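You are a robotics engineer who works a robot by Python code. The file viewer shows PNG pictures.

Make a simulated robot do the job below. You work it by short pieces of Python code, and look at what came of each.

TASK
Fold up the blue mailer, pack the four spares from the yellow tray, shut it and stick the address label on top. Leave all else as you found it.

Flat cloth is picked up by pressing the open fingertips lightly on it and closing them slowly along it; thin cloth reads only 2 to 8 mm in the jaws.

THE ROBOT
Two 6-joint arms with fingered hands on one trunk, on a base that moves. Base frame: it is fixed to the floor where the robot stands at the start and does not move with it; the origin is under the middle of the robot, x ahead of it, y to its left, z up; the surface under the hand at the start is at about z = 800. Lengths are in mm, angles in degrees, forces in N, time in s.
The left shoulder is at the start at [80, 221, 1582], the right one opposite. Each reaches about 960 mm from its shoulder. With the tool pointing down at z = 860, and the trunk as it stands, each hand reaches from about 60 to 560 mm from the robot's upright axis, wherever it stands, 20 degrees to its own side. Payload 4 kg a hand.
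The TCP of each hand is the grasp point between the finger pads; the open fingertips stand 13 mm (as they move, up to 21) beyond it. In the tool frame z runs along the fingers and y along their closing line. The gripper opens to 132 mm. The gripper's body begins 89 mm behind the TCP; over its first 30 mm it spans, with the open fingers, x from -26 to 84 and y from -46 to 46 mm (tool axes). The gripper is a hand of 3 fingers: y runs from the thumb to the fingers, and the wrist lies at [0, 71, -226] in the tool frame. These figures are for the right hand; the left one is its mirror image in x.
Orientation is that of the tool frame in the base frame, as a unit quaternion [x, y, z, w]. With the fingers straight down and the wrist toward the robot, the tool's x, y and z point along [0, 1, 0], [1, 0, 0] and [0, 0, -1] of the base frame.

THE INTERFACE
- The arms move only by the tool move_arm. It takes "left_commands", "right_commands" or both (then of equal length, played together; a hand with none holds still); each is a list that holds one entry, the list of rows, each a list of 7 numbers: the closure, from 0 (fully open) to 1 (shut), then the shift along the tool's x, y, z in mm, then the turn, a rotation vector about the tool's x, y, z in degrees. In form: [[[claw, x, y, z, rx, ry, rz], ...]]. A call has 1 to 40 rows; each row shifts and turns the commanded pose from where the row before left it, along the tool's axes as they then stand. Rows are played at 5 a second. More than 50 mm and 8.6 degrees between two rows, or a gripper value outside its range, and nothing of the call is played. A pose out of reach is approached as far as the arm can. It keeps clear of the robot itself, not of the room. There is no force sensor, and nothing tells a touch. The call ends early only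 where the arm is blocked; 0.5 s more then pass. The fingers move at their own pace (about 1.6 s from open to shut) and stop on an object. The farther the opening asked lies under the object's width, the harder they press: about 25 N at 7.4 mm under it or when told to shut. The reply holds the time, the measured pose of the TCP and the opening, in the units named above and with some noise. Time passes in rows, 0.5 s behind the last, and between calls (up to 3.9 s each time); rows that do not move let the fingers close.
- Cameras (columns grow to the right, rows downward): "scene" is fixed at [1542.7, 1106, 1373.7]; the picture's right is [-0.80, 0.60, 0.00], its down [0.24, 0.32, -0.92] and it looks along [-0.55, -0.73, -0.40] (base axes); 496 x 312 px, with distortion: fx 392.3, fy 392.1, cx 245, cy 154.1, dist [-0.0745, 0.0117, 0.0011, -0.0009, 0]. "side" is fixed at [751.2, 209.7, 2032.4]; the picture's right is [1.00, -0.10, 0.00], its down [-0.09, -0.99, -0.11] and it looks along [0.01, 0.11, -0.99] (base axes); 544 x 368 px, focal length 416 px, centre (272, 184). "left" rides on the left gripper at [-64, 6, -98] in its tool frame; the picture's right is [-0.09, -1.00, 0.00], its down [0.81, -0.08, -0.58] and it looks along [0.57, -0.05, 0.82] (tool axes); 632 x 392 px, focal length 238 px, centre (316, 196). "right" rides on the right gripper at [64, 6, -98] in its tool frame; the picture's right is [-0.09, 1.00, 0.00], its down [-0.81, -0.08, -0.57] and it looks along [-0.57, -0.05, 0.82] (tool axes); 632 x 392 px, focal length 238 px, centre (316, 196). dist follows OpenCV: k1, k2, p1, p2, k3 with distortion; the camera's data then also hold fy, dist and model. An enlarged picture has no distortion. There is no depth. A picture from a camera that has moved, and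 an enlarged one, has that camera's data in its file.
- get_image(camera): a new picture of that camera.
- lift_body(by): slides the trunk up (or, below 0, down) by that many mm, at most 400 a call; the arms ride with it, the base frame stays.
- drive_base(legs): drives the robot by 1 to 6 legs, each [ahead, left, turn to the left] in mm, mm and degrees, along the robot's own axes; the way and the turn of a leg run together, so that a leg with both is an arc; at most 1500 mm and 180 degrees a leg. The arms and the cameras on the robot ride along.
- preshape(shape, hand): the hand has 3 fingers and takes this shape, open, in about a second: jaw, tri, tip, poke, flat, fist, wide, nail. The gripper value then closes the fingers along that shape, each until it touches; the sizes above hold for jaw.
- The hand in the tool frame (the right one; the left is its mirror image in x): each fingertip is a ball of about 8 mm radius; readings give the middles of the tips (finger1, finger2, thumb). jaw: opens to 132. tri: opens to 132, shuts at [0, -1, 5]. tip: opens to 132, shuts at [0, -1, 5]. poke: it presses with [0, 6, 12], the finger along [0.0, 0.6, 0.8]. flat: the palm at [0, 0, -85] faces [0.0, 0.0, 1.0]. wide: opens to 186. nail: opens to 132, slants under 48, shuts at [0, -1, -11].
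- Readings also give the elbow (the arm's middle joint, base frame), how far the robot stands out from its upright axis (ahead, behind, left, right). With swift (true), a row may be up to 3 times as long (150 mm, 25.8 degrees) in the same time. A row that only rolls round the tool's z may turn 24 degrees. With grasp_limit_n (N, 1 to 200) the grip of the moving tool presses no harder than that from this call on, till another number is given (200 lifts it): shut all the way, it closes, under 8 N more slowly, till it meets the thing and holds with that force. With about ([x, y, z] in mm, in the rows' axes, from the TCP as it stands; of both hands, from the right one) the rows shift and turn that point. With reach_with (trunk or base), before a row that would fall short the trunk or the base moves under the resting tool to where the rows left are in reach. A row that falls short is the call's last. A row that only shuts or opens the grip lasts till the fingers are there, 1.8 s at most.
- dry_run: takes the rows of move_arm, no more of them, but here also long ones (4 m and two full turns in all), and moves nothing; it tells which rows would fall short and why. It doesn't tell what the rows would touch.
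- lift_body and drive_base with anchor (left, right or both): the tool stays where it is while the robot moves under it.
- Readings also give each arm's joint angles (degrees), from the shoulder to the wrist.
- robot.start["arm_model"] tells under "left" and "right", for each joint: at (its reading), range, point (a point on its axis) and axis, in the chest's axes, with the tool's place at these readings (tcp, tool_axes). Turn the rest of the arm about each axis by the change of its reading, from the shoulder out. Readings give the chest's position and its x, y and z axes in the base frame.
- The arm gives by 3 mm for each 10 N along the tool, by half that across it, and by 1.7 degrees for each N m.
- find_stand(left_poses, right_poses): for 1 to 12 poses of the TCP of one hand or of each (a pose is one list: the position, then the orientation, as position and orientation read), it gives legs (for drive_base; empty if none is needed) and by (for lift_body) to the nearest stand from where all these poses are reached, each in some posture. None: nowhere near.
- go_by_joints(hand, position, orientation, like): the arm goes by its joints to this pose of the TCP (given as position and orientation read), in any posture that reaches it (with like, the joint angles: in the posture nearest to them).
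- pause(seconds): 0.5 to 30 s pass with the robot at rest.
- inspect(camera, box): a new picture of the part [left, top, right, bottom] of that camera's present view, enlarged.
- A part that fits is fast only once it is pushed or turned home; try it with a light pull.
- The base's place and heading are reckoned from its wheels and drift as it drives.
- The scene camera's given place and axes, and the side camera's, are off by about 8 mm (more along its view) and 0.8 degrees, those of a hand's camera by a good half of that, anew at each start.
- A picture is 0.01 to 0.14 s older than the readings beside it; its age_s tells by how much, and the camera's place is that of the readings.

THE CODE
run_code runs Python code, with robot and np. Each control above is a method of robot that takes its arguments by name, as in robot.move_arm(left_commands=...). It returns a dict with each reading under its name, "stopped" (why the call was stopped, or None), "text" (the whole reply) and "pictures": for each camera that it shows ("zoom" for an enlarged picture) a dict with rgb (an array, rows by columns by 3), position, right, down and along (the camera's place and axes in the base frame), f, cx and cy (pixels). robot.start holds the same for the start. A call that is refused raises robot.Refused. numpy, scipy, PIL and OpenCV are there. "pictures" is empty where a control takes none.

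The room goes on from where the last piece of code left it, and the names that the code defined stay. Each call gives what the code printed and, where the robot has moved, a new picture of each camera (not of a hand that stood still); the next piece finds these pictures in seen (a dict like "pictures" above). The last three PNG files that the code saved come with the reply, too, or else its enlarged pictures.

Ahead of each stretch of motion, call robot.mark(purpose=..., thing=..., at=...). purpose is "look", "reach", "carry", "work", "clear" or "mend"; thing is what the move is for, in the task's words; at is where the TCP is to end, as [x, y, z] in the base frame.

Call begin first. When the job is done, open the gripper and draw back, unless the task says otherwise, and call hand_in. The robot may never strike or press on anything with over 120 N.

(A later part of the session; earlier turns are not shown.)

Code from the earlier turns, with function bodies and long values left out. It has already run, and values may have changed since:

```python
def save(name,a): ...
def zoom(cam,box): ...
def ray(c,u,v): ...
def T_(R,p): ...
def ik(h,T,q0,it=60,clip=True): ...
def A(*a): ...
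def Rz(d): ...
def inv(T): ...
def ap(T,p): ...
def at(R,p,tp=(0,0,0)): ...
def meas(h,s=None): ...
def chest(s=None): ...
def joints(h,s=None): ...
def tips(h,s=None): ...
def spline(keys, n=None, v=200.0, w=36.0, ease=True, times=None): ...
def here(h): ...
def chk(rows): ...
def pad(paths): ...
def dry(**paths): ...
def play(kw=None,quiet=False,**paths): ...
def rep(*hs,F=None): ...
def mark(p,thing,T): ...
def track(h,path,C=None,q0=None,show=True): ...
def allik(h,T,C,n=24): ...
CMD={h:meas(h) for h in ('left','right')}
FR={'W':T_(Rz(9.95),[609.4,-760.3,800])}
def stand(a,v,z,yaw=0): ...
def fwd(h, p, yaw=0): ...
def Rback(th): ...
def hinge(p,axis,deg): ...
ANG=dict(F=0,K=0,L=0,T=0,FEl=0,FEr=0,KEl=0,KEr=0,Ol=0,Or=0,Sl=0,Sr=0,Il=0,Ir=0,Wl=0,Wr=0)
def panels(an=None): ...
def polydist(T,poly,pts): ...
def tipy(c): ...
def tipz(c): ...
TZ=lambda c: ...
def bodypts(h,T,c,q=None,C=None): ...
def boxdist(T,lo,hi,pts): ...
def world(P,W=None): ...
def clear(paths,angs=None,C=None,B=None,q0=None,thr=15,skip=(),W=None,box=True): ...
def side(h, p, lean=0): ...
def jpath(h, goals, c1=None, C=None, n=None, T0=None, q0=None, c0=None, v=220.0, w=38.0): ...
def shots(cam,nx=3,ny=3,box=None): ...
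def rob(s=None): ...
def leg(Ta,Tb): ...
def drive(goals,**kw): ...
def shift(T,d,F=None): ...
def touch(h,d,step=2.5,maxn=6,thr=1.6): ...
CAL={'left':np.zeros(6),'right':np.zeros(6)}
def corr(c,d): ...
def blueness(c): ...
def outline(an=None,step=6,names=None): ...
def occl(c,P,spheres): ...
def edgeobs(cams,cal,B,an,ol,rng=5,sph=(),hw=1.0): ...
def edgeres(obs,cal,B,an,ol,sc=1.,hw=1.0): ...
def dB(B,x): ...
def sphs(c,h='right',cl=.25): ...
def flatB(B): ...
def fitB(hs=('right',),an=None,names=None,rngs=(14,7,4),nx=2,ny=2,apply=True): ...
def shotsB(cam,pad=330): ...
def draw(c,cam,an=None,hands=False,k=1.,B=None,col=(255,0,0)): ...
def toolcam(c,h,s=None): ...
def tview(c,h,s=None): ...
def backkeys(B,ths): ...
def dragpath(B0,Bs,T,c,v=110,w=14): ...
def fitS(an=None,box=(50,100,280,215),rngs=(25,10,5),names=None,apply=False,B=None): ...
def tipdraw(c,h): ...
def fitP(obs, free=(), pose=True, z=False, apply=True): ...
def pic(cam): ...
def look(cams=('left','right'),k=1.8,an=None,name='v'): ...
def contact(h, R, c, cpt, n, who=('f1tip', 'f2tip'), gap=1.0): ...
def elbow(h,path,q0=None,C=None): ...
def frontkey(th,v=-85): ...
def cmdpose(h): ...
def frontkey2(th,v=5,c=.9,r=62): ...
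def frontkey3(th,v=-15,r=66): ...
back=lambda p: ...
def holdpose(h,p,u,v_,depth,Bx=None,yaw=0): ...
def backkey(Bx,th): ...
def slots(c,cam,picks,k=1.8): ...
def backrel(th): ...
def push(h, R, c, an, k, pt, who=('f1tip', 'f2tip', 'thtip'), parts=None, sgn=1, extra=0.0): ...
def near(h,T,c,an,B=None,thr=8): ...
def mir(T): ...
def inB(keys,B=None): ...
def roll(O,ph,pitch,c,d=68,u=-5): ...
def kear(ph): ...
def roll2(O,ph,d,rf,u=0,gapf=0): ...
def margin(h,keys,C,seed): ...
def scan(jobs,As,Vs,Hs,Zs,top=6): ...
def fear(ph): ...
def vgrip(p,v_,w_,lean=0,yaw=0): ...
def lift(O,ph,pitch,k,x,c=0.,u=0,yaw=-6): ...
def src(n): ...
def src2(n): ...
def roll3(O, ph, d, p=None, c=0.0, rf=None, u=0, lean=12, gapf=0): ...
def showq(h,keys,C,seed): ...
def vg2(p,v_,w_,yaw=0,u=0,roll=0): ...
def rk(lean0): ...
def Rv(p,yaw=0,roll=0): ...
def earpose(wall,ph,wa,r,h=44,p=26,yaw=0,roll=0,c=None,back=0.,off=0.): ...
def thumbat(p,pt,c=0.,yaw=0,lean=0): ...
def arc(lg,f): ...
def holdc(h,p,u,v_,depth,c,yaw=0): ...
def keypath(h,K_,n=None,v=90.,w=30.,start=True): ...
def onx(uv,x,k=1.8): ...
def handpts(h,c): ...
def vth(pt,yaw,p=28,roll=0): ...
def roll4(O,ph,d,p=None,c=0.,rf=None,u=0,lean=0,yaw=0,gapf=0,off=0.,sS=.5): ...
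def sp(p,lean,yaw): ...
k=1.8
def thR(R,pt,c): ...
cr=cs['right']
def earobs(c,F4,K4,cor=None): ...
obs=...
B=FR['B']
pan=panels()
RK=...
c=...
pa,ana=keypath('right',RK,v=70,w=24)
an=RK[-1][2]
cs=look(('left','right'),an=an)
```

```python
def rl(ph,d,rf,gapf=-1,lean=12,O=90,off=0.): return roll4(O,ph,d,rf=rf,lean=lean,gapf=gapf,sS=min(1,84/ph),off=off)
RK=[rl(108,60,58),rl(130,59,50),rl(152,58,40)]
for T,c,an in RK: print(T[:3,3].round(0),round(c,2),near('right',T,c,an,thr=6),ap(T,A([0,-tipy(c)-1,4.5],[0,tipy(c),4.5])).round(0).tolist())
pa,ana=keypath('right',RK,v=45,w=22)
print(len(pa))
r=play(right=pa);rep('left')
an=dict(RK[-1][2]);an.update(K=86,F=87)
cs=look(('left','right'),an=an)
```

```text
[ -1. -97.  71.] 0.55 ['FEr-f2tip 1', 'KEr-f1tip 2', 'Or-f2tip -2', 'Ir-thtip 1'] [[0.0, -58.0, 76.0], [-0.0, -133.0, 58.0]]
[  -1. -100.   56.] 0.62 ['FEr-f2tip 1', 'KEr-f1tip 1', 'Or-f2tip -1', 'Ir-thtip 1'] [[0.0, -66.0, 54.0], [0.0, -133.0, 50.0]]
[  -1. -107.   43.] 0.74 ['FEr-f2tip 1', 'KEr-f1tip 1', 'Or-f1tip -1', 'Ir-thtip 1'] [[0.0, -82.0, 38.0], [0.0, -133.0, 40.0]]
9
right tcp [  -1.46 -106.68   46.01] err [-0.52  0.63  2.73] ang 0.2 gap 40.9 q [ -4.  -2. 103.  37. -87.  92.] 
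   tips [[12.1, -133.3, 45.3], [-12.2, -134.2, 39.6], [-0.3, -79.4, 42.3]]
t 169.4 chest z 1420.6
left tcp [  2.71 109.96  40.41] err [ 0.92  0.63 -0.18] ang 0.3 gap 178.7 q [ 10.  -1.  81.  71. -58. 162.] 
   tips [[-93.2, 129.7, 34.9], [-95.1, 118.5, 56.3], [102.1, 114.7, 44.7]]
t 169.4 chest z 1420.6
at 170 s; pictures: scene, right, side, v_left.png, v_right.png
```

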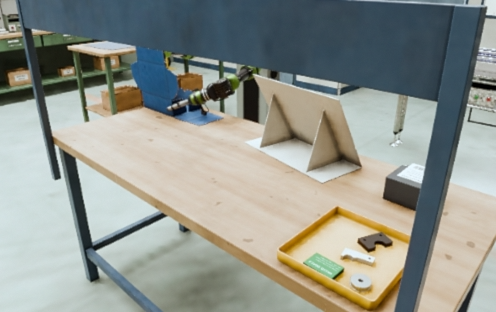

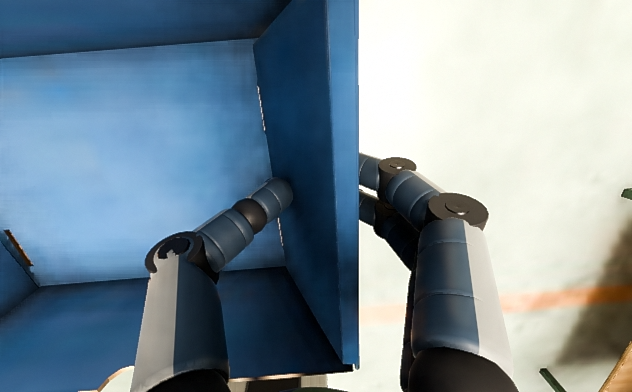

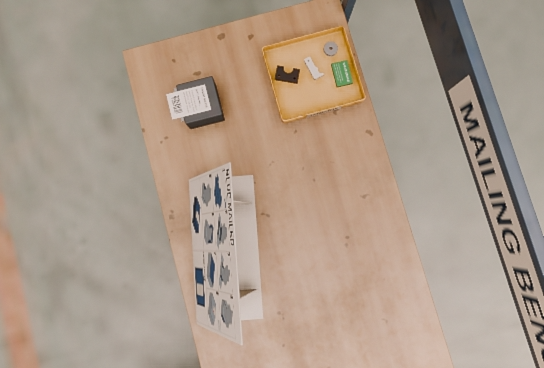

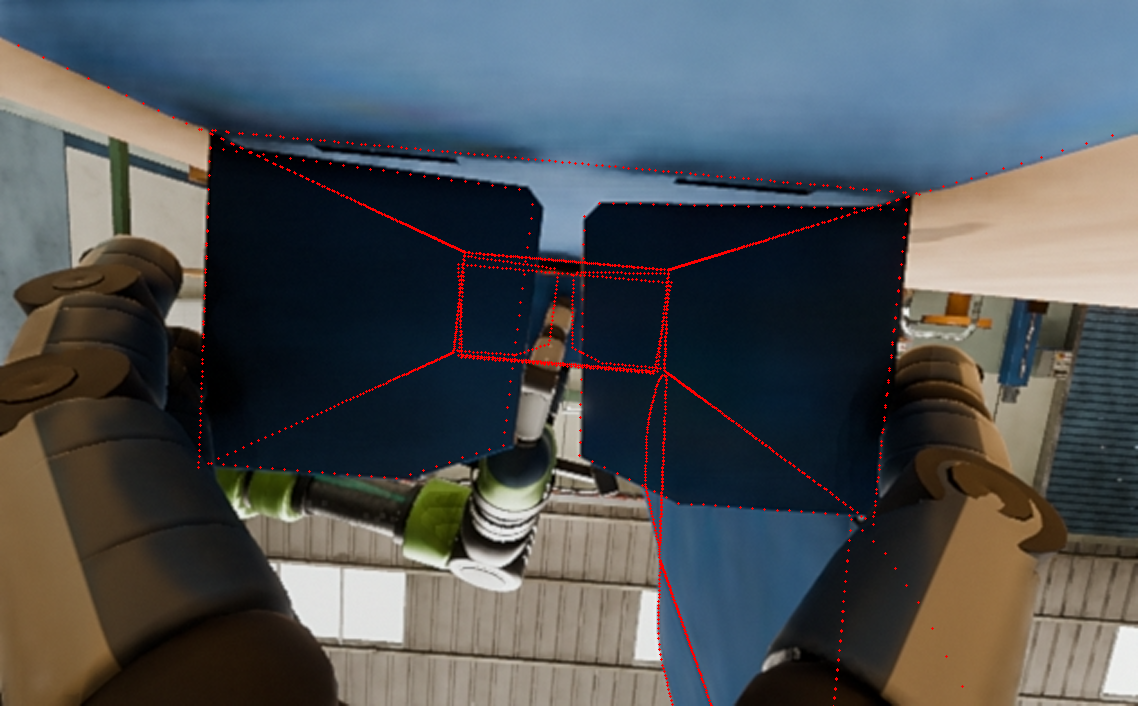

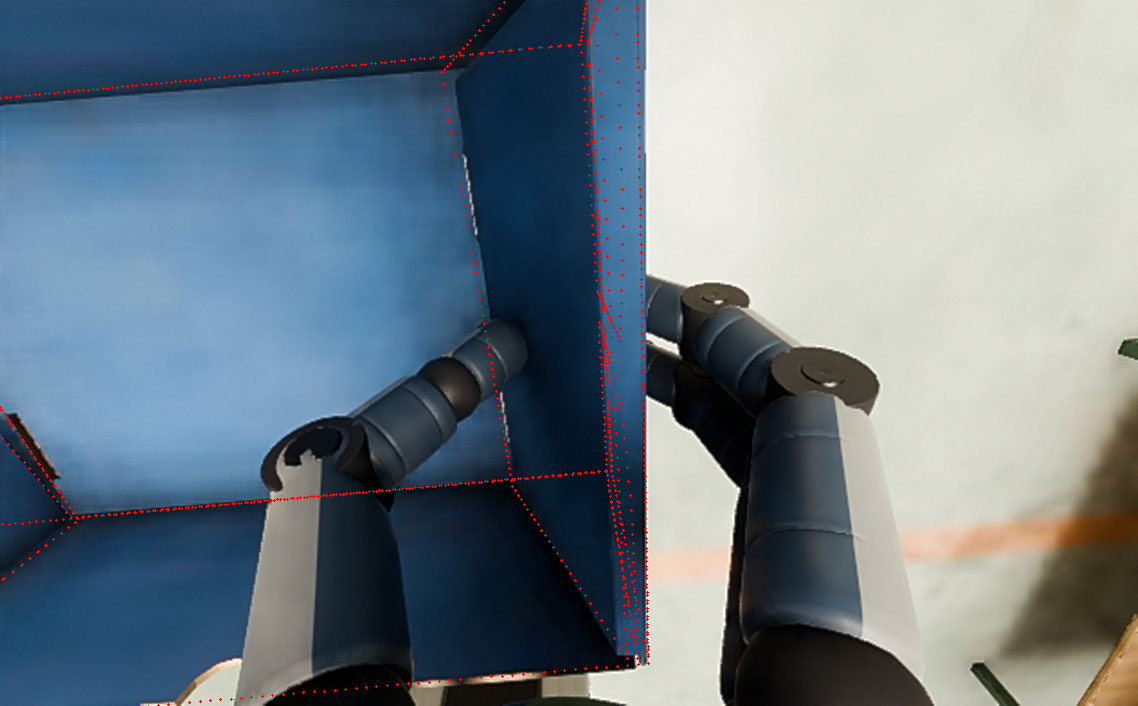

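```python
RK=[rl(166,57,33),rl(178,56,28)]
for T,c,an in RK: print(T[:3,3].round(0),round(c,2),ap(T,A([0,-tipy(c)-1,4.5],[0,tipy(c),4.5])).round(0).tolist())
Tf=RK[-1][0]
pa=spline([here('right')]+inB(RK)+[(B@shift(Tf,[0,-.5,-1]),1.)],times=[.5,.5,.4],n=8)
r=play(right=pa);rep('left');print(r['text'])
an=dict(Or=90,Sr=90,Ir=90,K=87,F=88,FEr=90,KEr=90)
cs=look(('left','right'),an=an)
```

```text
[  -1. -114.   37.] 0.84 [[0.0, -94.0, 31.0], [0.0, -133.0, 33.0]]
[  -1. -120.   33.] 0.92 [[0.0, -106.0, 29.0], [0.0, -133.0, 28.0]]
right tcp [  -0.53 -116.12   39.41] err [0.4  4.   7.75] ang 0.5 gap 27.4 q [ -0.  -2. 101.  42. -87.  87.] 
   tips [[11.8, -131.9, 38.5], [-11.5, -131.3, 33.7], [-0.5, -99.3, 39.7]]
t 172.0 chest z 1422.2
left tcp [  3.53 110.52  40.31] err [ 1.74  1.19 -0.28] ang 0.3 gap 178.6 q [ 10.  -1.  81.  71. -58. 162.] 
   tips [[-92.4, 130.0, 34.7], [-94.3, 118.9, 56.2], [102.9, 115.5, 44.6]]
t 172.0 chest z 1422.2
time: 172.0
left_position: [698.8, -511.5, 841.1]
left_orientation: [0.648, -0.561, 0.388, 0.339]
left_finger_gap: 178.6
left_shape: wide
left_fingertips: [[-12.2, 96.8, -10.2], [12.0, 98.2, -10.4], [-0.5, -99.0, -10.9]]
left_joint angles: [10.4, -1.0, 0.0, 80.7, 71.2, -57.8, 162.3]
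left_elbow: [292.5, -439.2, 1047.1]
right_position: [737.8, -734.8, 840.2]
right_orientation: [0.989, 0.095, 0.106, -0.023]
right_finger_gap: 27.4
right_shape: jaw
right_fingertips: [[11.9, 15.8, 3.1], [-11.9, 15.3, 2.8], [0.1, -16.8, 0.2]]
right_joint angles: [-0.1, -2.1, 0.0, 100.8, 41.6, -87.4, 87.3]
right_elbow: [368.1, -885.6, 1046.8]
right joints allow a turn about the tool's z of: [70.0, -50.0]
trunk travel left (down, up): [-674.0, 166.0]
robot x, y, heading: [224.7, -684.6, 10.5]
stands out: [609.0, 290.0, 351.0, 291.0]
chest position: [224.7, -683.9, 1422.2]
chest axes: [[0.9832, 0.1827, 0.0], [-0.1827, 0.9832, -0.0014], [-0.0003, 0.0013, 1.0]]
at 172 s; pictures: scene, right, side, v_left.png, v_right.png
```

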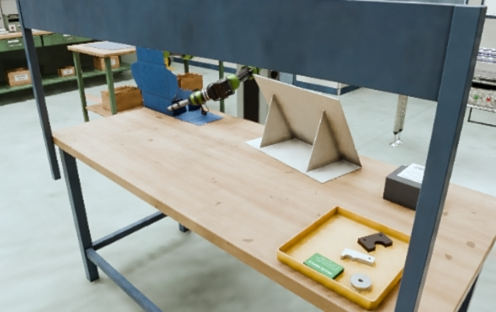

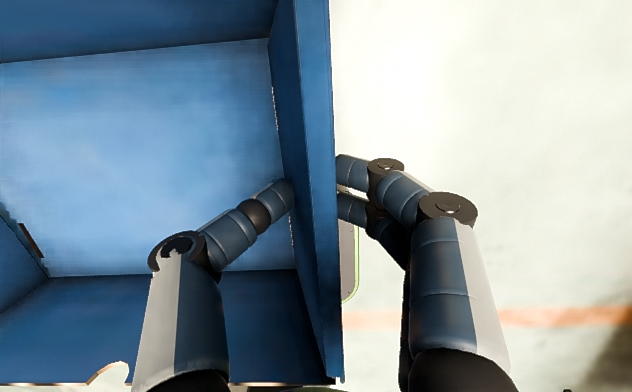

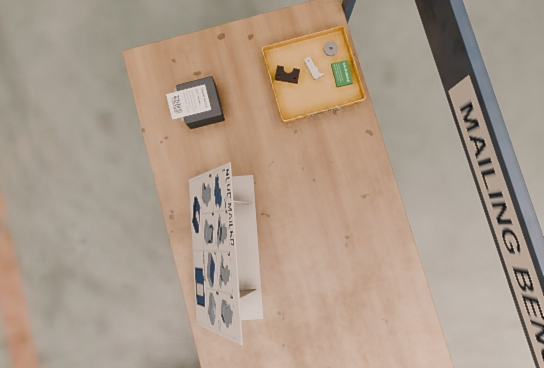

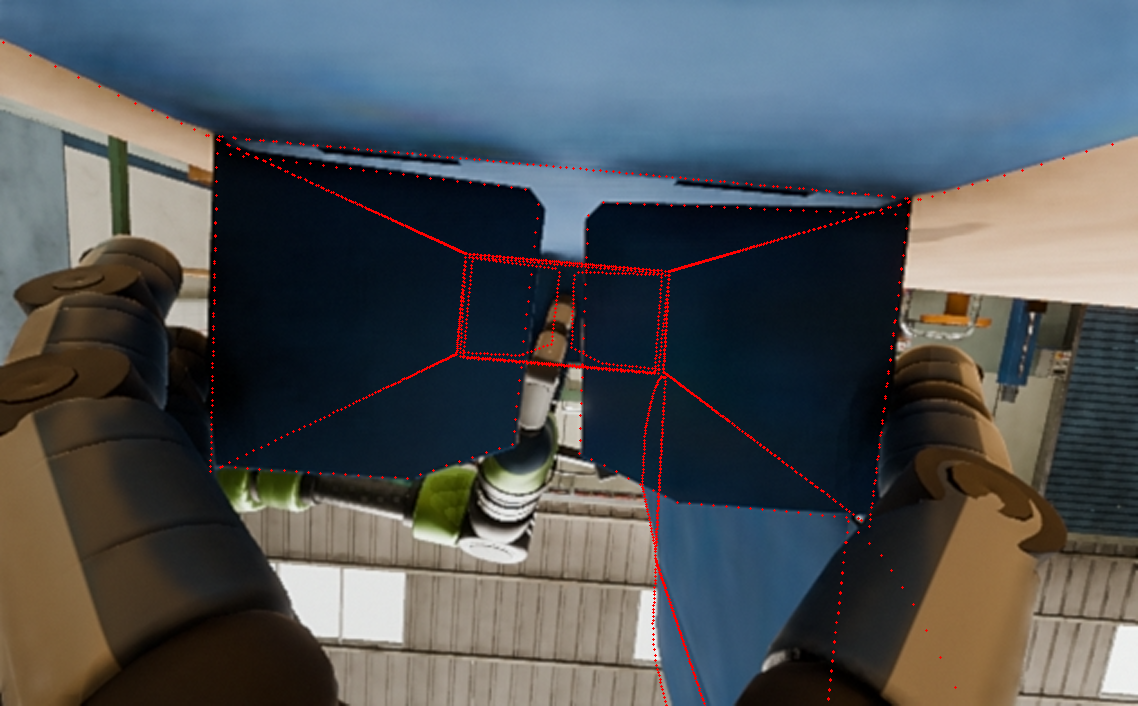

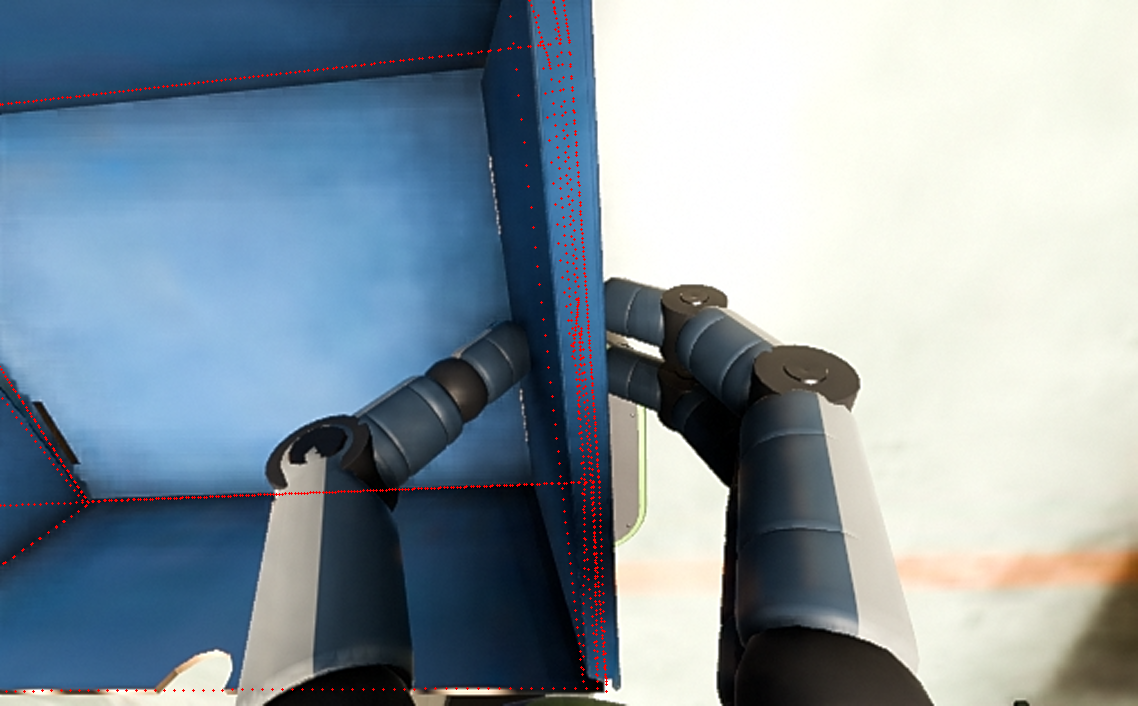

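```python
Tc=inv(B)@CMD['right'];Mm=inv(B)@meas('right')
mid=ap(Mm,[0,0,3])
def pitchabout(T,deg,pt): return hinge(pt,[1,0,0],deg)@T
T1=T_(Tc[:3,:3],Mm[:3,3]+A(0,-1.5,0))
T2=shift(pitchabout(T1,10,mid),[0,-2.5,0])
print(ap(T1,A([0,-16,2],[0,16,3])).round(1),ap(T2,A([0,-16,2],[0,16,3])).round(1))
pa=spline([here('right'),(B@T1,1.),(B@T2,1.)],times=[.4,.7],n=6)
r=play(right=pa+[pa[-1]]);rep('left');print([l for l in r['text'].split('\n') if 'lick' in l or 'ound' in l or 'ear' in l])
cs=look(('right',),an=an)
```

```text
[[  -0.1 -101.6   37.8]
 [   0.1 -133.6   36.2]] [[  -0.1 -104.5   40.3]
 [   0.1 -135.7   33.1]]
right tcp [  -0.21 -120.77   40.91] err [ 0.32 -0.16  1.82] ang 0.3 gap 20.2 q [  6.  -2.  98.  52. -90.  83.] 
   tips [[11.7, -131.8, 38.9], [-12.1, -131.2, 34.5], [-0.4, -111.0, 42.9]]
t 173.7 chest z 1422.2
left tcp [  3.91 109.84  40.61] err [2.11 0.5  0.02] ang 0.3 gap 178.6 q [ 11.  -1.  81.  71. -58. 162.] 
   tips [[-92.0, 129.5, 35.0], [-93.9, 118.3, 56.4], [103.3, 114.6, 45.0]]
t 173.7 chest z 1422.2
[]
at 174 s; pictures: scene, right, side, v_right.png
```

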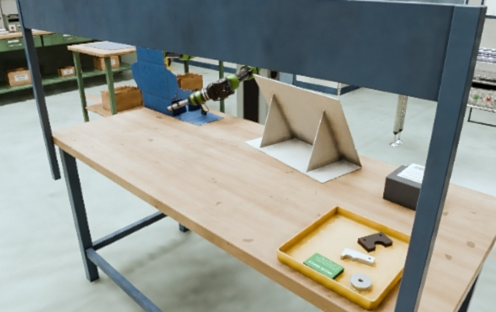

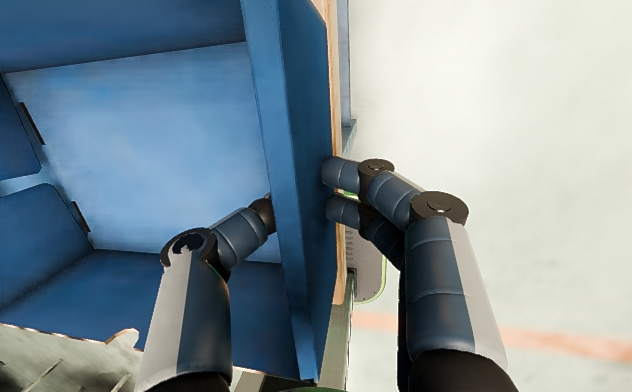

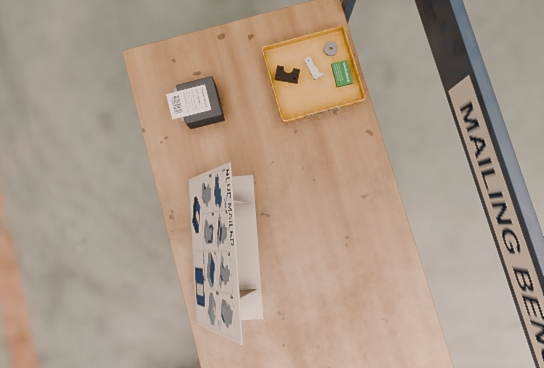

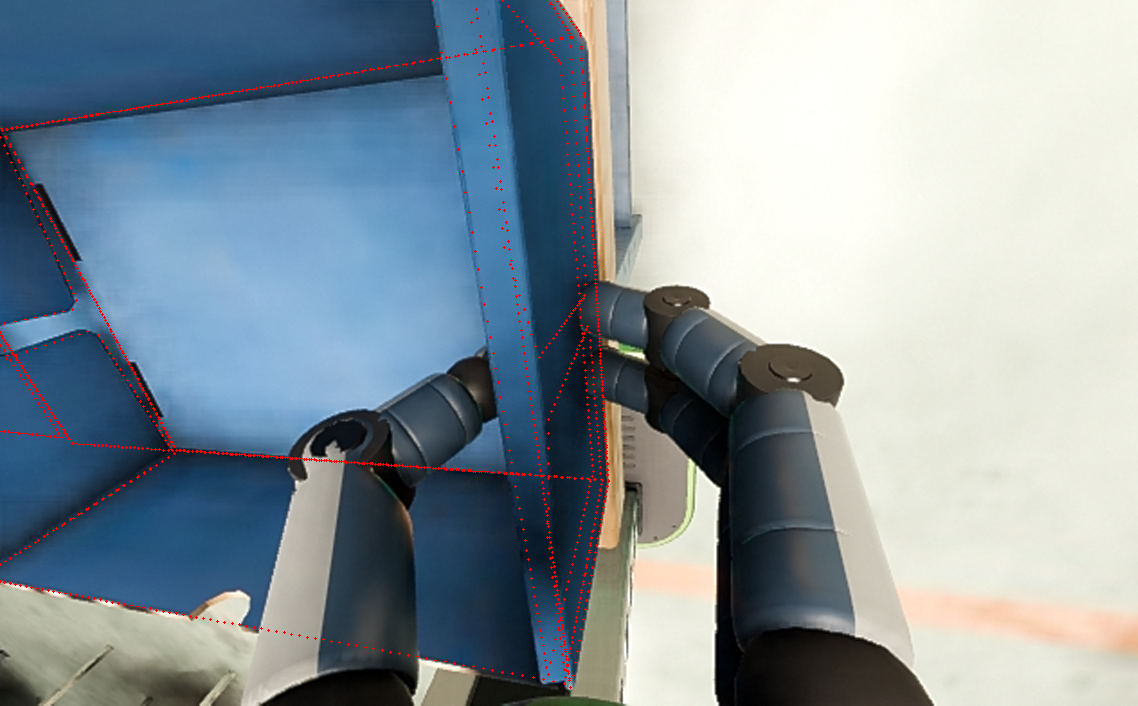

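```python
print(r['text']);print([k for k in r.keys()])
z=zoom('right',[240,300,380,392]);save('a.png',draw(z,'right',an=an,k=1.6))
z2=zoom('left',[260,120,360,230]);save('b.png',np.clip(draw(z2,'left',an=False,k=1.6)*2.0,0,255))
```

```text
time: 173.7
left_position: [699.3, -512.1, 841.4]
left_orientation: [0.648, -0.562, 0.387, 0.338]
left_finger_gap: 178.6
left_shape: wide
left_fingertips: [[-12.2, 96.8, -10.2], [12.0, 98.2, -10.4], [-0.5, -99.0, -10.9]]
left_joint angles: [10.6, -1.1, 0.0, 81.0, 71.2, -58.1, 162.3]
left_elbow: [292.5, -439.2, 1047.1]
right_position: [739.0, -739.3, 841.7]
right_orientation: [0.987, 0.084, 0.094, -0.103]
right_finger_gap: 20.2
right_shape: jaw
right_fingertips: [[11.7, 11.2, 2.4], [-12.5, 11.5, 1.8], [-0.2, -10.0, -0.2]]
right_joint angles: [5.7, -1.9, 0.0, 98.3, 51.7, -89.6, 83.4]
right_elbow: [366.8, -887.1, 1045.3]
right joints allow a turn about the tool's z of: [80.0, -40.0]
trunk travel left (down, up): [-674.0, 166.0]
robot x, y, heading: [224.7, -684.8, 10.5]
stands out: [610.0, 290.0, 351.0, 316.0]
chest position: [226.6, -685.0, 1422.2]
chest axes: [[0.9832, 0.1825, -0.0018], [-0.1825, 0.9832, -0.0001], [0.0017, 0.0004, 1.0]]
['stopped', 'text', 'time', 'left_position', 'left_orientation', 'left_finger_gap', 'left_shape', 'left_fingertips', 'left_joint angles', 'left_elbow', 'right_position', 'right_orientation', 'right_finger_gap', 'right_shape', 'right_fingertips', 'right_joint angles', 'right_elbow', "right joints allow a turn about the tool's z of", 'trunk travel left (down, up)', 'robot x, y, heading', 'stands out', 'chest position', 'chest axes', 'pictures']
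at 174 s; pictures: a.png, b.png
```

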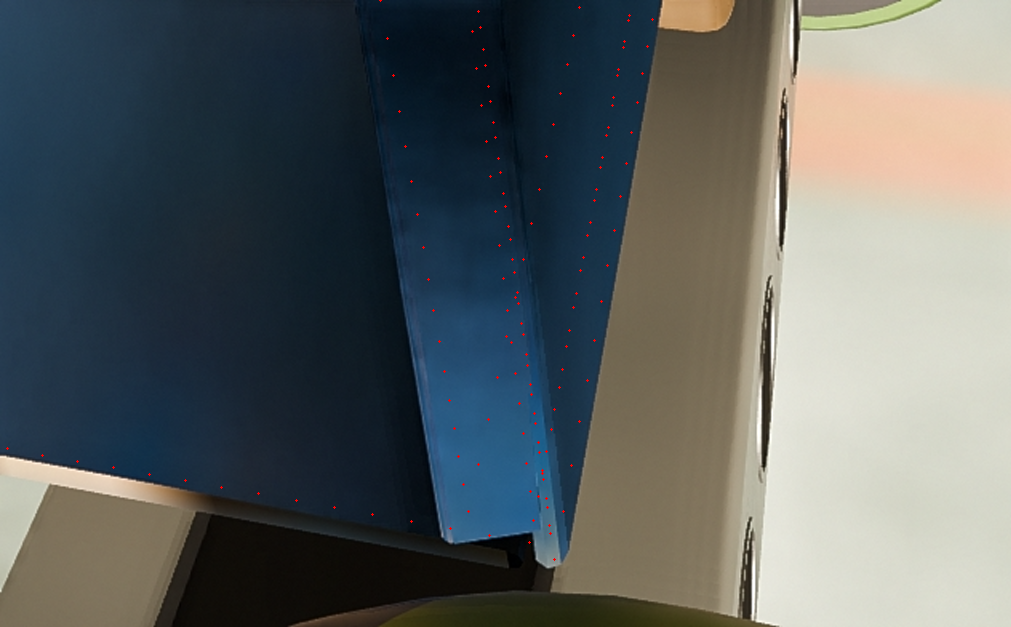

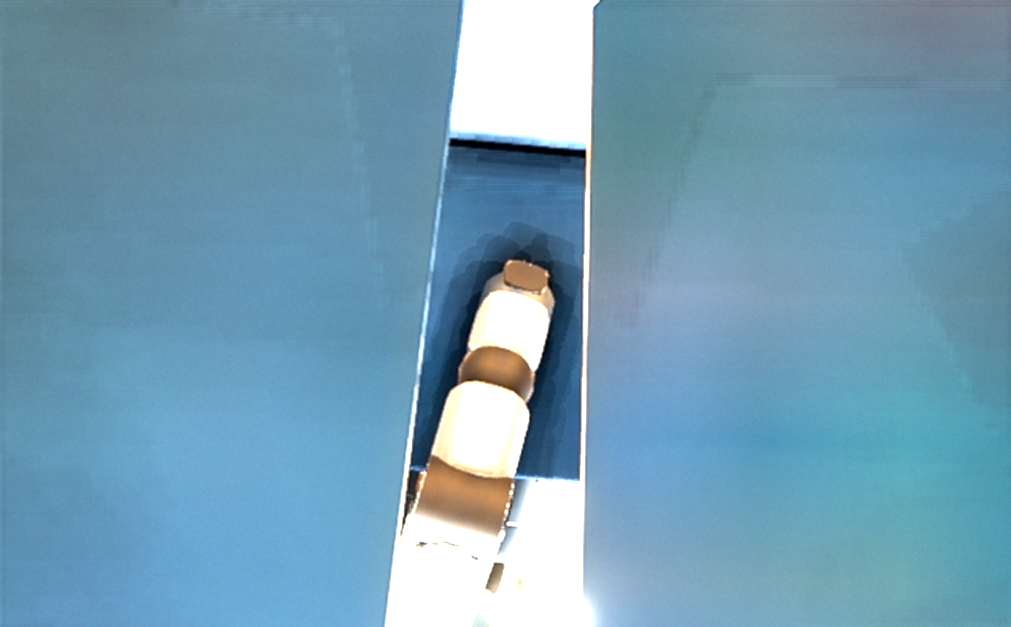

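```python
Tc=inv(B)@CMD['right'];Mm=inv(B)@meas('right');mid=ap(Mm,[0,0,2])
T2=shift(pitchabout(Tc,-14,mid),[0,0,-4])
print(ap(T2,A([0,-11,2],[0,11,2])).round(1))
pa=spline([here('right'),(B@T2,1.)],n=5)
r=play(right=pa+[pa[-1]]);rep('left');print(r['text'])
z2=zoom('left',[260,120,360,230]);save('b.png',np.clip(draw(z2,'left',an=False,k=1.6)*2.0,0,255))
cs=look(('right',),an=an)
```

```text
[[  -0.1 -109.7   32.6]
 [  -0.1 -131.7   33.7]]
right tcp [  -0.45 -120.42   40.01] err [0.09 0.16 4.87] ang 0.3 gap 17.2 q [ -2.  -2. 102.  37. -87.  90.] 
   tips [[12.0, -132.4, 40.8], [-12.4, -131.1, 35.0], [-0.4, -111.0, 40.0]]
t 175.3 chest z 1421.4
left tcp [  3.62 109.89  40.61] err [1.82 0.56 0.02] ang 0.3 gap 179.1 q [ 10.  -1.  81.  71. -58. 162.] 
   tips [[-92.3, 129.5, 35.0], [-94.2, 118.4, 56.4], [103.0, 114.7, 45.0]]
t 175.3 chest z 1421.4
time: 175.3
left_position: [699.0, -512.1, 841.4]
left_orientation: [0.648, -0.562, 0.387, 0.338]
left_finger_gap: 179.1
left_shape: wide
left_fingertips: [[-12.2, 96.8, -10.2], [12.0, 98.2, -10.4], [-0.5, -99.0, -10.9]]
left_joint angles: [10.5, -1.0, 0.0, 80.8, 71.2, -58.0, 162.2]
left_elbow: [292.5, -439.2, 1047.1]
right_position: [738.7, -739.0, 840.8]
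right_orientation: [0.989, 0.097, 0.109, 0.015]
right_finger_gap: 17.2
right_shape: jaw
right_fingertips: [[12.2, 12.0, 2.5], [-12.9, 10.4, 2.9], [0.1, -9.4, -0.5]]
right_joint angles: [-2.4, -2.2, 0.0, 101.7, 36.8, -87.0, 89.5]
right_elbow: [369.2, -881.2, 1045.7]
right joints allow a turn about the tool's z of: [70.0, -50.0]
trunk travel left (down, up): [-674.0, 166.0]
robot x, y, heading: [224.7, -684.7, 10.5]
stands out: [610.0, 290.0, 351.0, 295.0]
chest position: [226.5, -685.9, 1421.4]
chest axes: [[0.9832, 0.1825, -0.0009], [-0.1825, 0.9832, -0.0004], [0.0008, 0.0005, 1.0]]
at 175 s; pictures: scene, right, side, b.png, v_right.png
```

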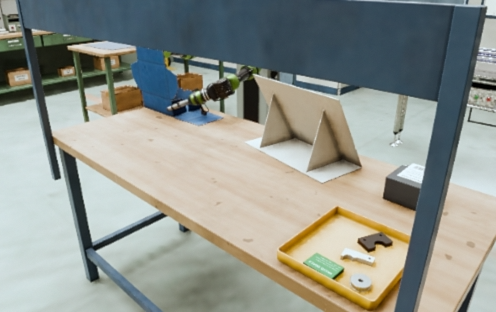

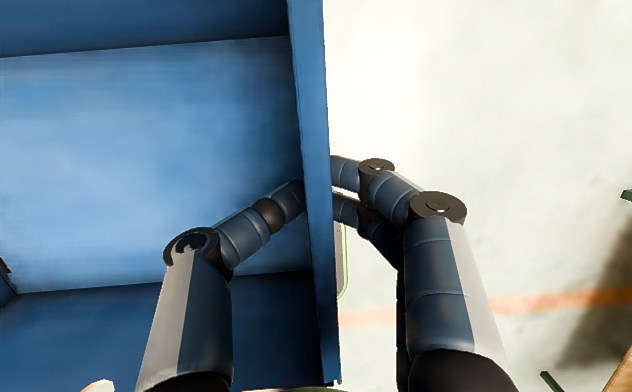

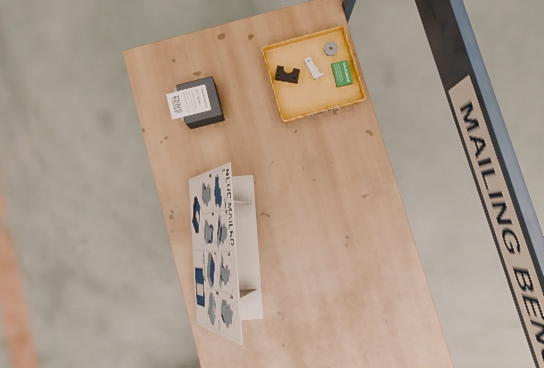

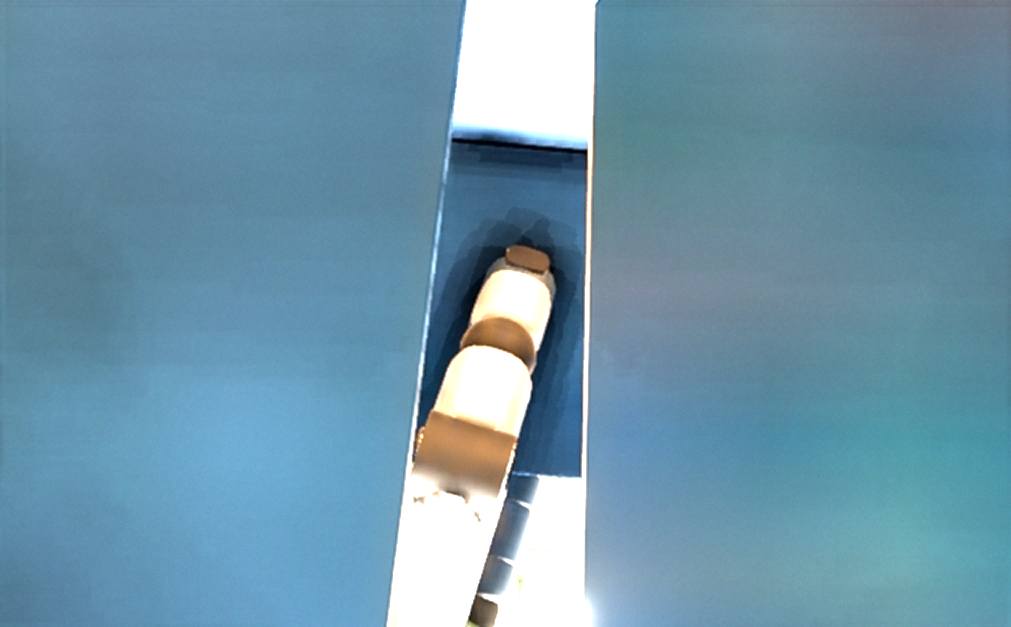

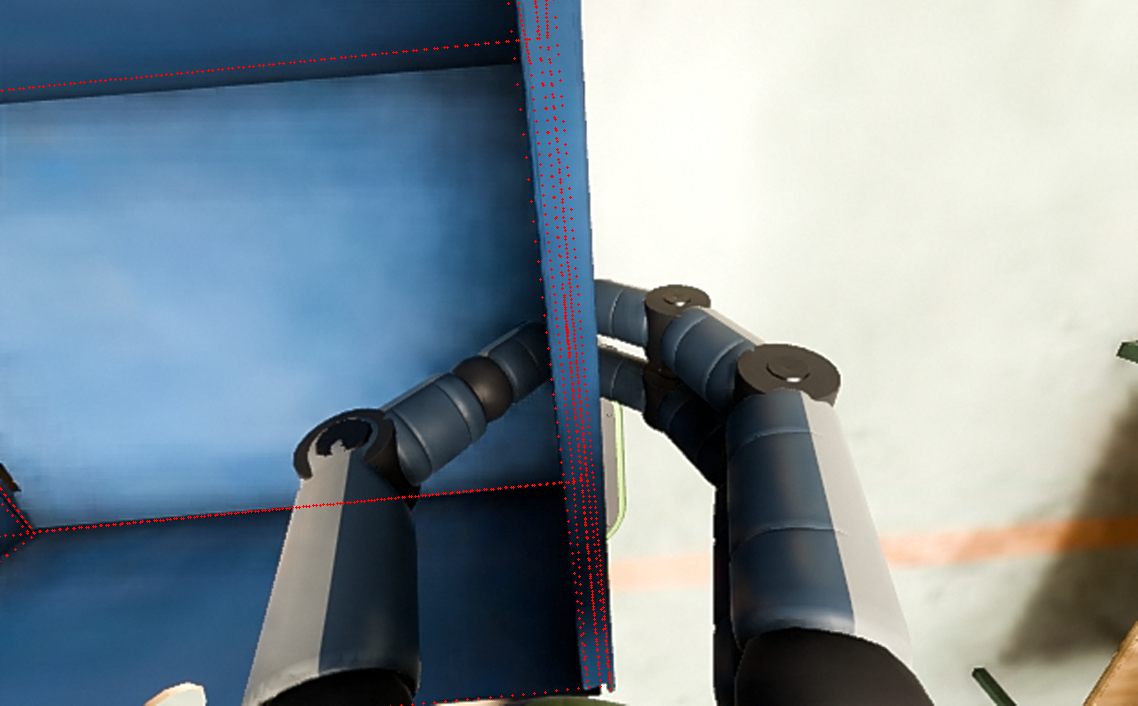

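```python
Tc=inv(B)@CMD['right']
ks=[here('right'),(B@shift(Tc,[0,1.5,0.5]),.93),(B@shift(Tc,[0,5,3]),.86),(B@shift(Tc,[0,12,6]),.74)]
pa=spline(ks,times=[.5,.4,.4],n=7,ease=False)
r=play(right=pa);rep('left')
z2=zoom('left',[260,120,360,230]);save('b.png',np.clip(draw(z2,'left',an=False,k=1.6)*2.0,0,255))
cs=look(('right',),an=an)
z=zoom('right',[230,20,390,300]);save('a.png',np.clip(draw(z,'right',an=False,k=1.8)*1.6,0,255))
```

```text
right tcp [  -0.8  -109.05   40.91] err [-0.26 -0.47 -0.23] ang 0.1 gap 33.9 q [ -4.  -2. 102.  36. -86.  91.] 
   tips [[11.3, -135.3, 39.8], [-11.7, -135.0, 34.0], [0.5, -83.1, 36.2]]
t 178.3 chest z 1421.7
left tcp [  3.82 109.34  40.51] err [ 2.02  0.01 -0.08] ang 0.4 gap 179.5 q [ 10.  -1.  81.  71. -58. 162.] 
   tips [[-92.2, 128.9, 34.9], [-94.0, 117.7, 56.4], [103.2, 114.3, 44.8]]
t 178.3 chest z 1421.7
at 178 s; pictures: scene, right, side, b.png, v_right.png, a.png
```

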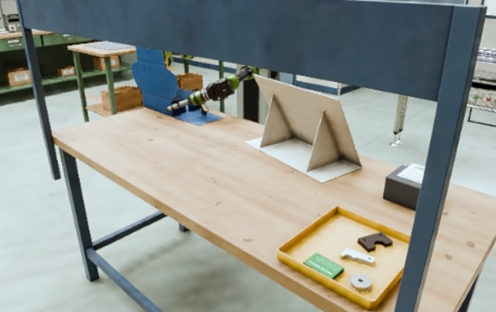

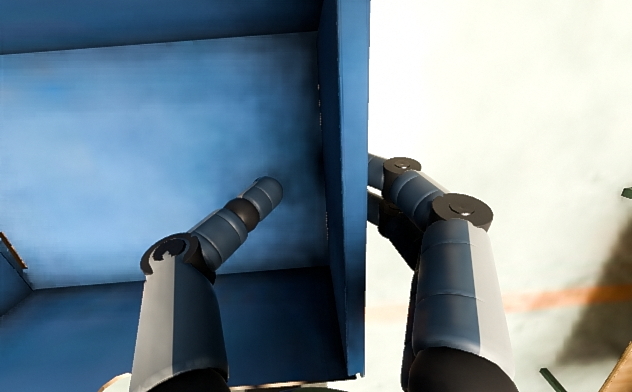

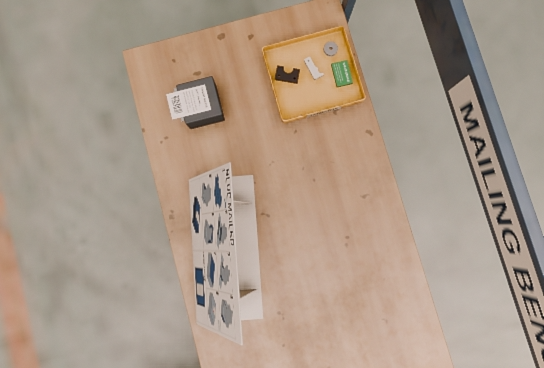

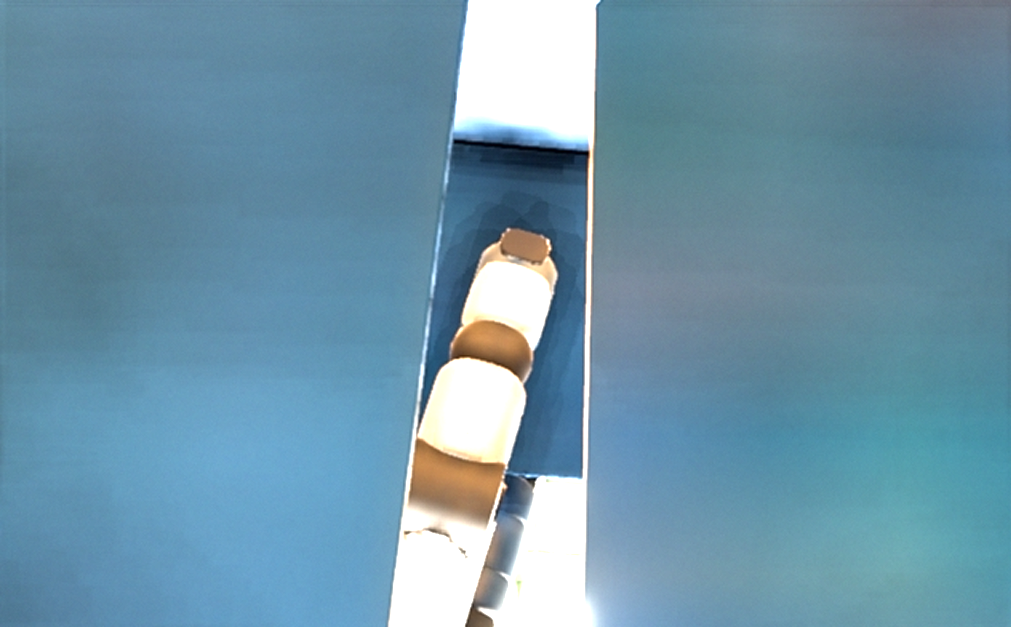

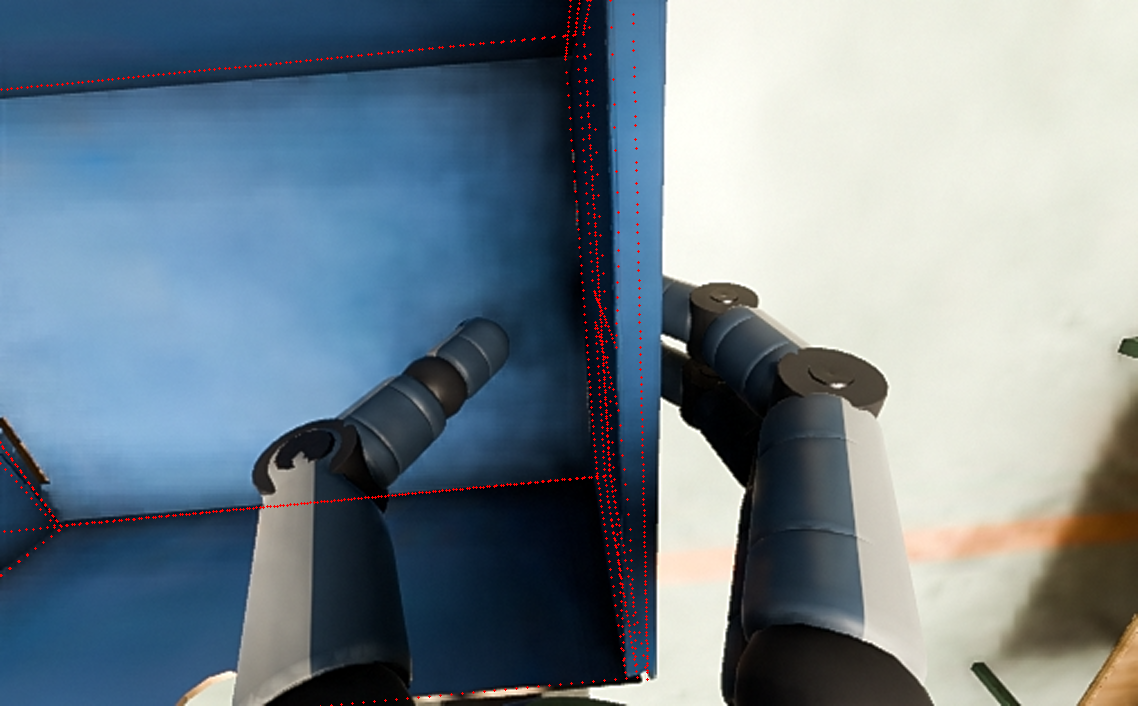

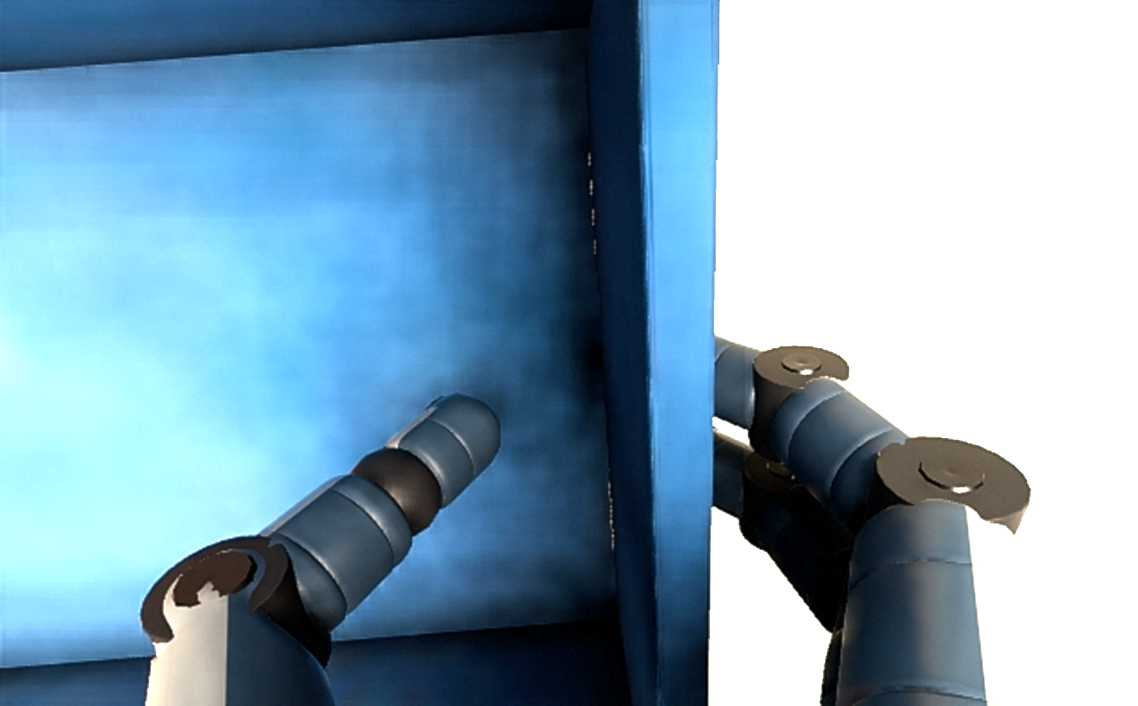

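```python
z=zoom('left',[285,135,335,165]);print(z['rgb'].shape,z['f'])
cz=corr(z,CAL['left']);Bi=inv(B)
def onv(c,uv,v_):
    o,d=ray(c,*uv);o=ap(Bi,o);d=Bi[:3,:3]@d;return (o+d*(v_-o[1])/d[1]).round(1)
g=z['rgb'].astype(float).mean(2);x=int(g.shape[1]*.55)
prof=g[:,x-8:x+8].mean(1)
for y in range(60,200,6): print(y,round(prof[y]),onv(cz,(x,y),-117.4)[2],end=' | ')
save('a.png',np.clip(z['rgb']*2.,0,255))
z3=zoom('left',[285,190,335,220]);cz3=corr(z3,CAL['left']);g=z3['rgb'].astype(float).mean(2);x=int(g.shape[1]*.66);prof=g[:,x-4:x+4].mean(1)
print()
for y in range(120,230,6): print(y,round(prof[y]),onv(cz3,(x,y),-119)[2],end=' | ')
save('b.png',np.clip(z3['rgb']*1.5,0,255))
z4=zoom('right',[290,60,350,130]);save('c.png',np.clip(z4['rgb']*1.5,0,255))
```

```text
(392, 632, 3) 3007.6
60 182 -7.8 | 66 180 -7.1 | 72 176 -6.4 | 78 174 -5.8 | 84 168 -5.1 | 90 148 -4.5 | 96 129 -3.8 | 102 119 -3.2 | 108 106 -2.5 | 114 110 -1.9 | 120 110 -1.2 | 126 67 -0.6 | 132 23 0.1 | 138 2 0.8 | 144 0 1.4 | 150 18 2.1 | 156 27 2.7 | 162 31 3.4 | 168 31 4.1 | 174 33 4.7 | 180 34 5.4 | 186 35 6.0 | 192 35 6.7 | 198 36 7.3 | 
120 29 76.5 | 126 28 77.2 | 132 28 77.9 | 138 27 78.6 | 144 28 79.3 | 150 27 80.0 | 156 28 80.7 | 162 27 81.4 | 168 30 82.1 | 174 41 82.8 | 180 101 83.5 | 186 79 84.2 | 192 71 84.9 | 198 182 85.6 | 204 180 86.3 | 210 180 87.0 | 216 180 87.7 | 222 179 88.4 | 228 178 89.1 |
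at 178 s; pictures: a.png, b.png, c.png
```

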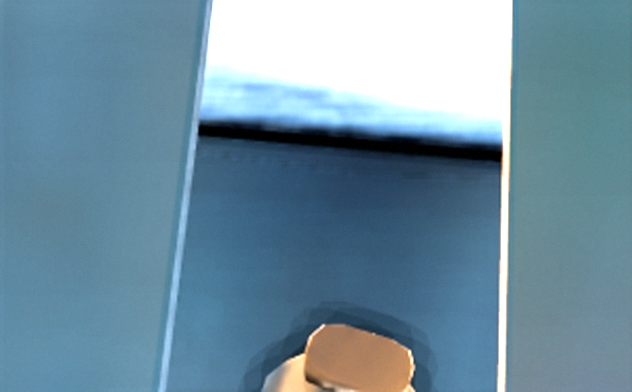

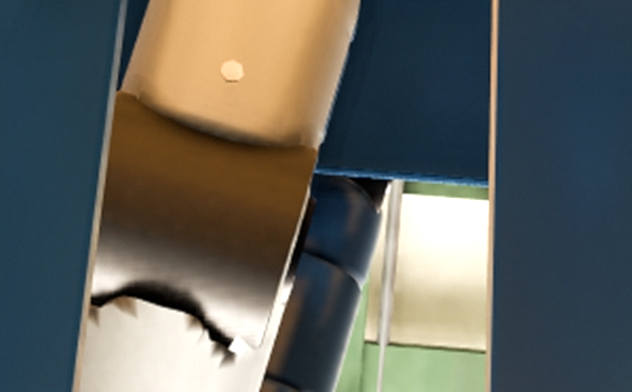

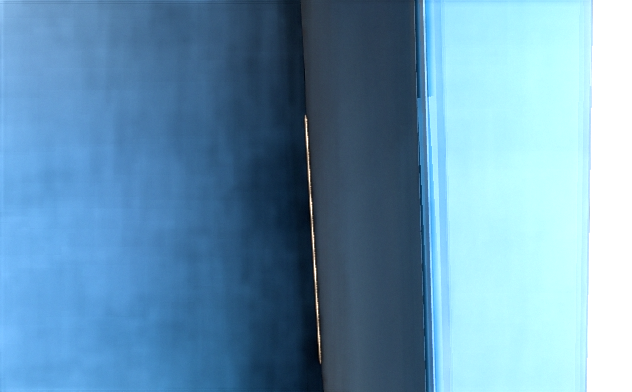

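```python
ANG.update(Or=90,Sr=90,Ir=90,FEr=90,KEr=90,F=86,K=86,FEl=89,KEl=89)
B=FR['B'];C=chest();CMD['right']=cmdpose('right');CMD['left']=cmdpose('left')
cw=lambda cj:.29+.71*cj
B2=B@T_(np.eye(3),[15,42,0])
def thL(R,pt,cj): return at(R,pt,[0,-tipy(cj)-1,4.5])
def LR(p,yaw,roll):  # left hand pointing inward; roll 0 = thumb at the far side, -90 = thumb on top
    return Rv(p,yaw,roll)
print(np.round(LR(30,0,-90),2),np.round(side('left',30),2),np.round(LR(30,0,90),2))
for yaw in (0,12,24):
  for roll in (0,10):
    T=thL(LR(28,yaw,roll),(0,320,40),.6);P,N=bodypts('left',T,cw(.6))
    q,e=ik('left',inv(C)@B2@T,joints('left'),80,clip=False);print(yaw,roll,q.round(0),round(e),'low %.0f'%(P[:,2]-P[:,3]).min(),P[[n.endswith('tip') for n in N],:3].round(0).tolist())
```

```text
[[ 1.   -0.    0.  ]
 [-0.   -0.5  -0.87]
 [ 0.    0.87 -0.5 ]] [[-1.    0.    0.  ]
 [ 0.    0.5  -0.87]
 [ 0.   -0.87 -0.5 ]] [[-1.   -0.    0.  ]
 [-0.    0.5  -0.87]
 [ 0.   -0.87 -0.5 ]]
0 0 [ 45.  15.  61.  69. -86. 148.] 0 low 13 [[-70.0, 326.0, 29.0], [-70.0, 314.0, 51.0], [-1.0, 320.0, 40.0]]
0 10 [ 46.  17.  54.  74. -89. 136.] 0 low 8 [[-67.0, 331.0, 19.0], [-71.0, 320.0, 40.0], [-1.0, 320.0, 40.0]]
12 0 [ 46.   6.  72.  71. -77. 154.] 0 low 13 [[-69.0, 311.0, 29.0], [-67.0, 300.0, 51.0], [-1.0, 320.0, 40.0]]
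12 10 [ 47.   8.  67.  77. -80. 141.] 0 low 8 [[-68.0, 317.0, 19.0], [-69.0, 305.0, 40.0], [-1.0, 320.0, 40.0]]
24 0 [ 46.  -1.  81.  71. -66. 159.] 0 low 13 [[-66.0, 297.0, 29.0], [-61.0, 286.0, 51.0], [-1.0, 320.0, 40.0]]
24 10 [ 47.   0.  77.  79. -70. 146.] 0 low 8 [[-65.0, 303.0, 19.0], [-65.0, 291.0, 40.0], [-1.0, 320.0, 40.0]]
at 178 s; pictures: scene, side
```

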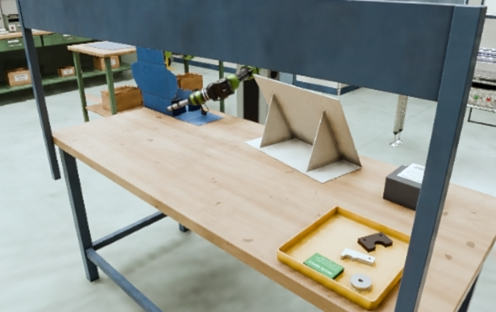

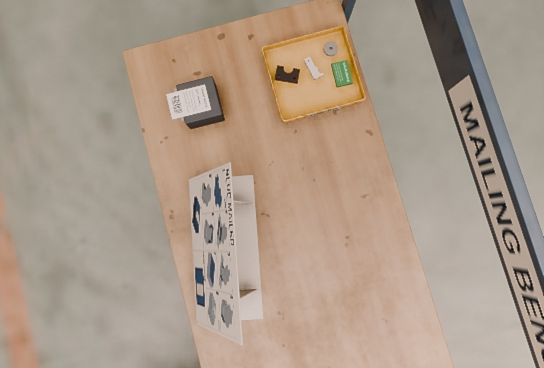

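```python
Rp=sp(90,12,0)
Pin=at(Rp,[0,-121.5,60],[0,0,3])
Tc=inv(B)@CMD['right']
pr=spline([here('right'),(B@at(Rp,[0,-117,57],[0,0,3]),.84),(B@Pin,.95),(B@Pin,1.)],times=[.4,.3,.2],n=5,ease=False)
Lc=inv(B)@CMD['left']
pl=[here('left')]*4+spline([here('left'),(B@shift(Lc,[0,6,0]),0.),(B@shift(Lc,[0,45,3]),0.)],times=[.35,.45],n=5)
mark('reach','right side wall of the blue mailer',B@Pin)
r=play(left=pl,right=pr)
cs=look(('left','right'))
```

```text
left tcp [  0.99 155.32  44.71] err [-1.25  1.32  0.56] ang 0.4 gap 185.9 q [ 17.   0.  80.  71. -64. 160.] 
   tips [[-100.7, 177.8, 40.1], [-100.5, 165.4, 62.1], [104.5, 163.5, 51.4]]
right tcp [  -0.93 -121.85   63.61] err [-0.31 -0.35  0.67] ang 0.4 gap 17.8 q [ -0.  -2. 105.  40. -90.  91.] 
   tips [[11.1, -134.0, 63.5], [-12.0, -133.2, 58.0], [-0.8, -113.1, 63.6]]
t 181.3 chest z 1421.7
at 181 s; pictures: scene, right, left, side, v_left.png, v_right.png
```

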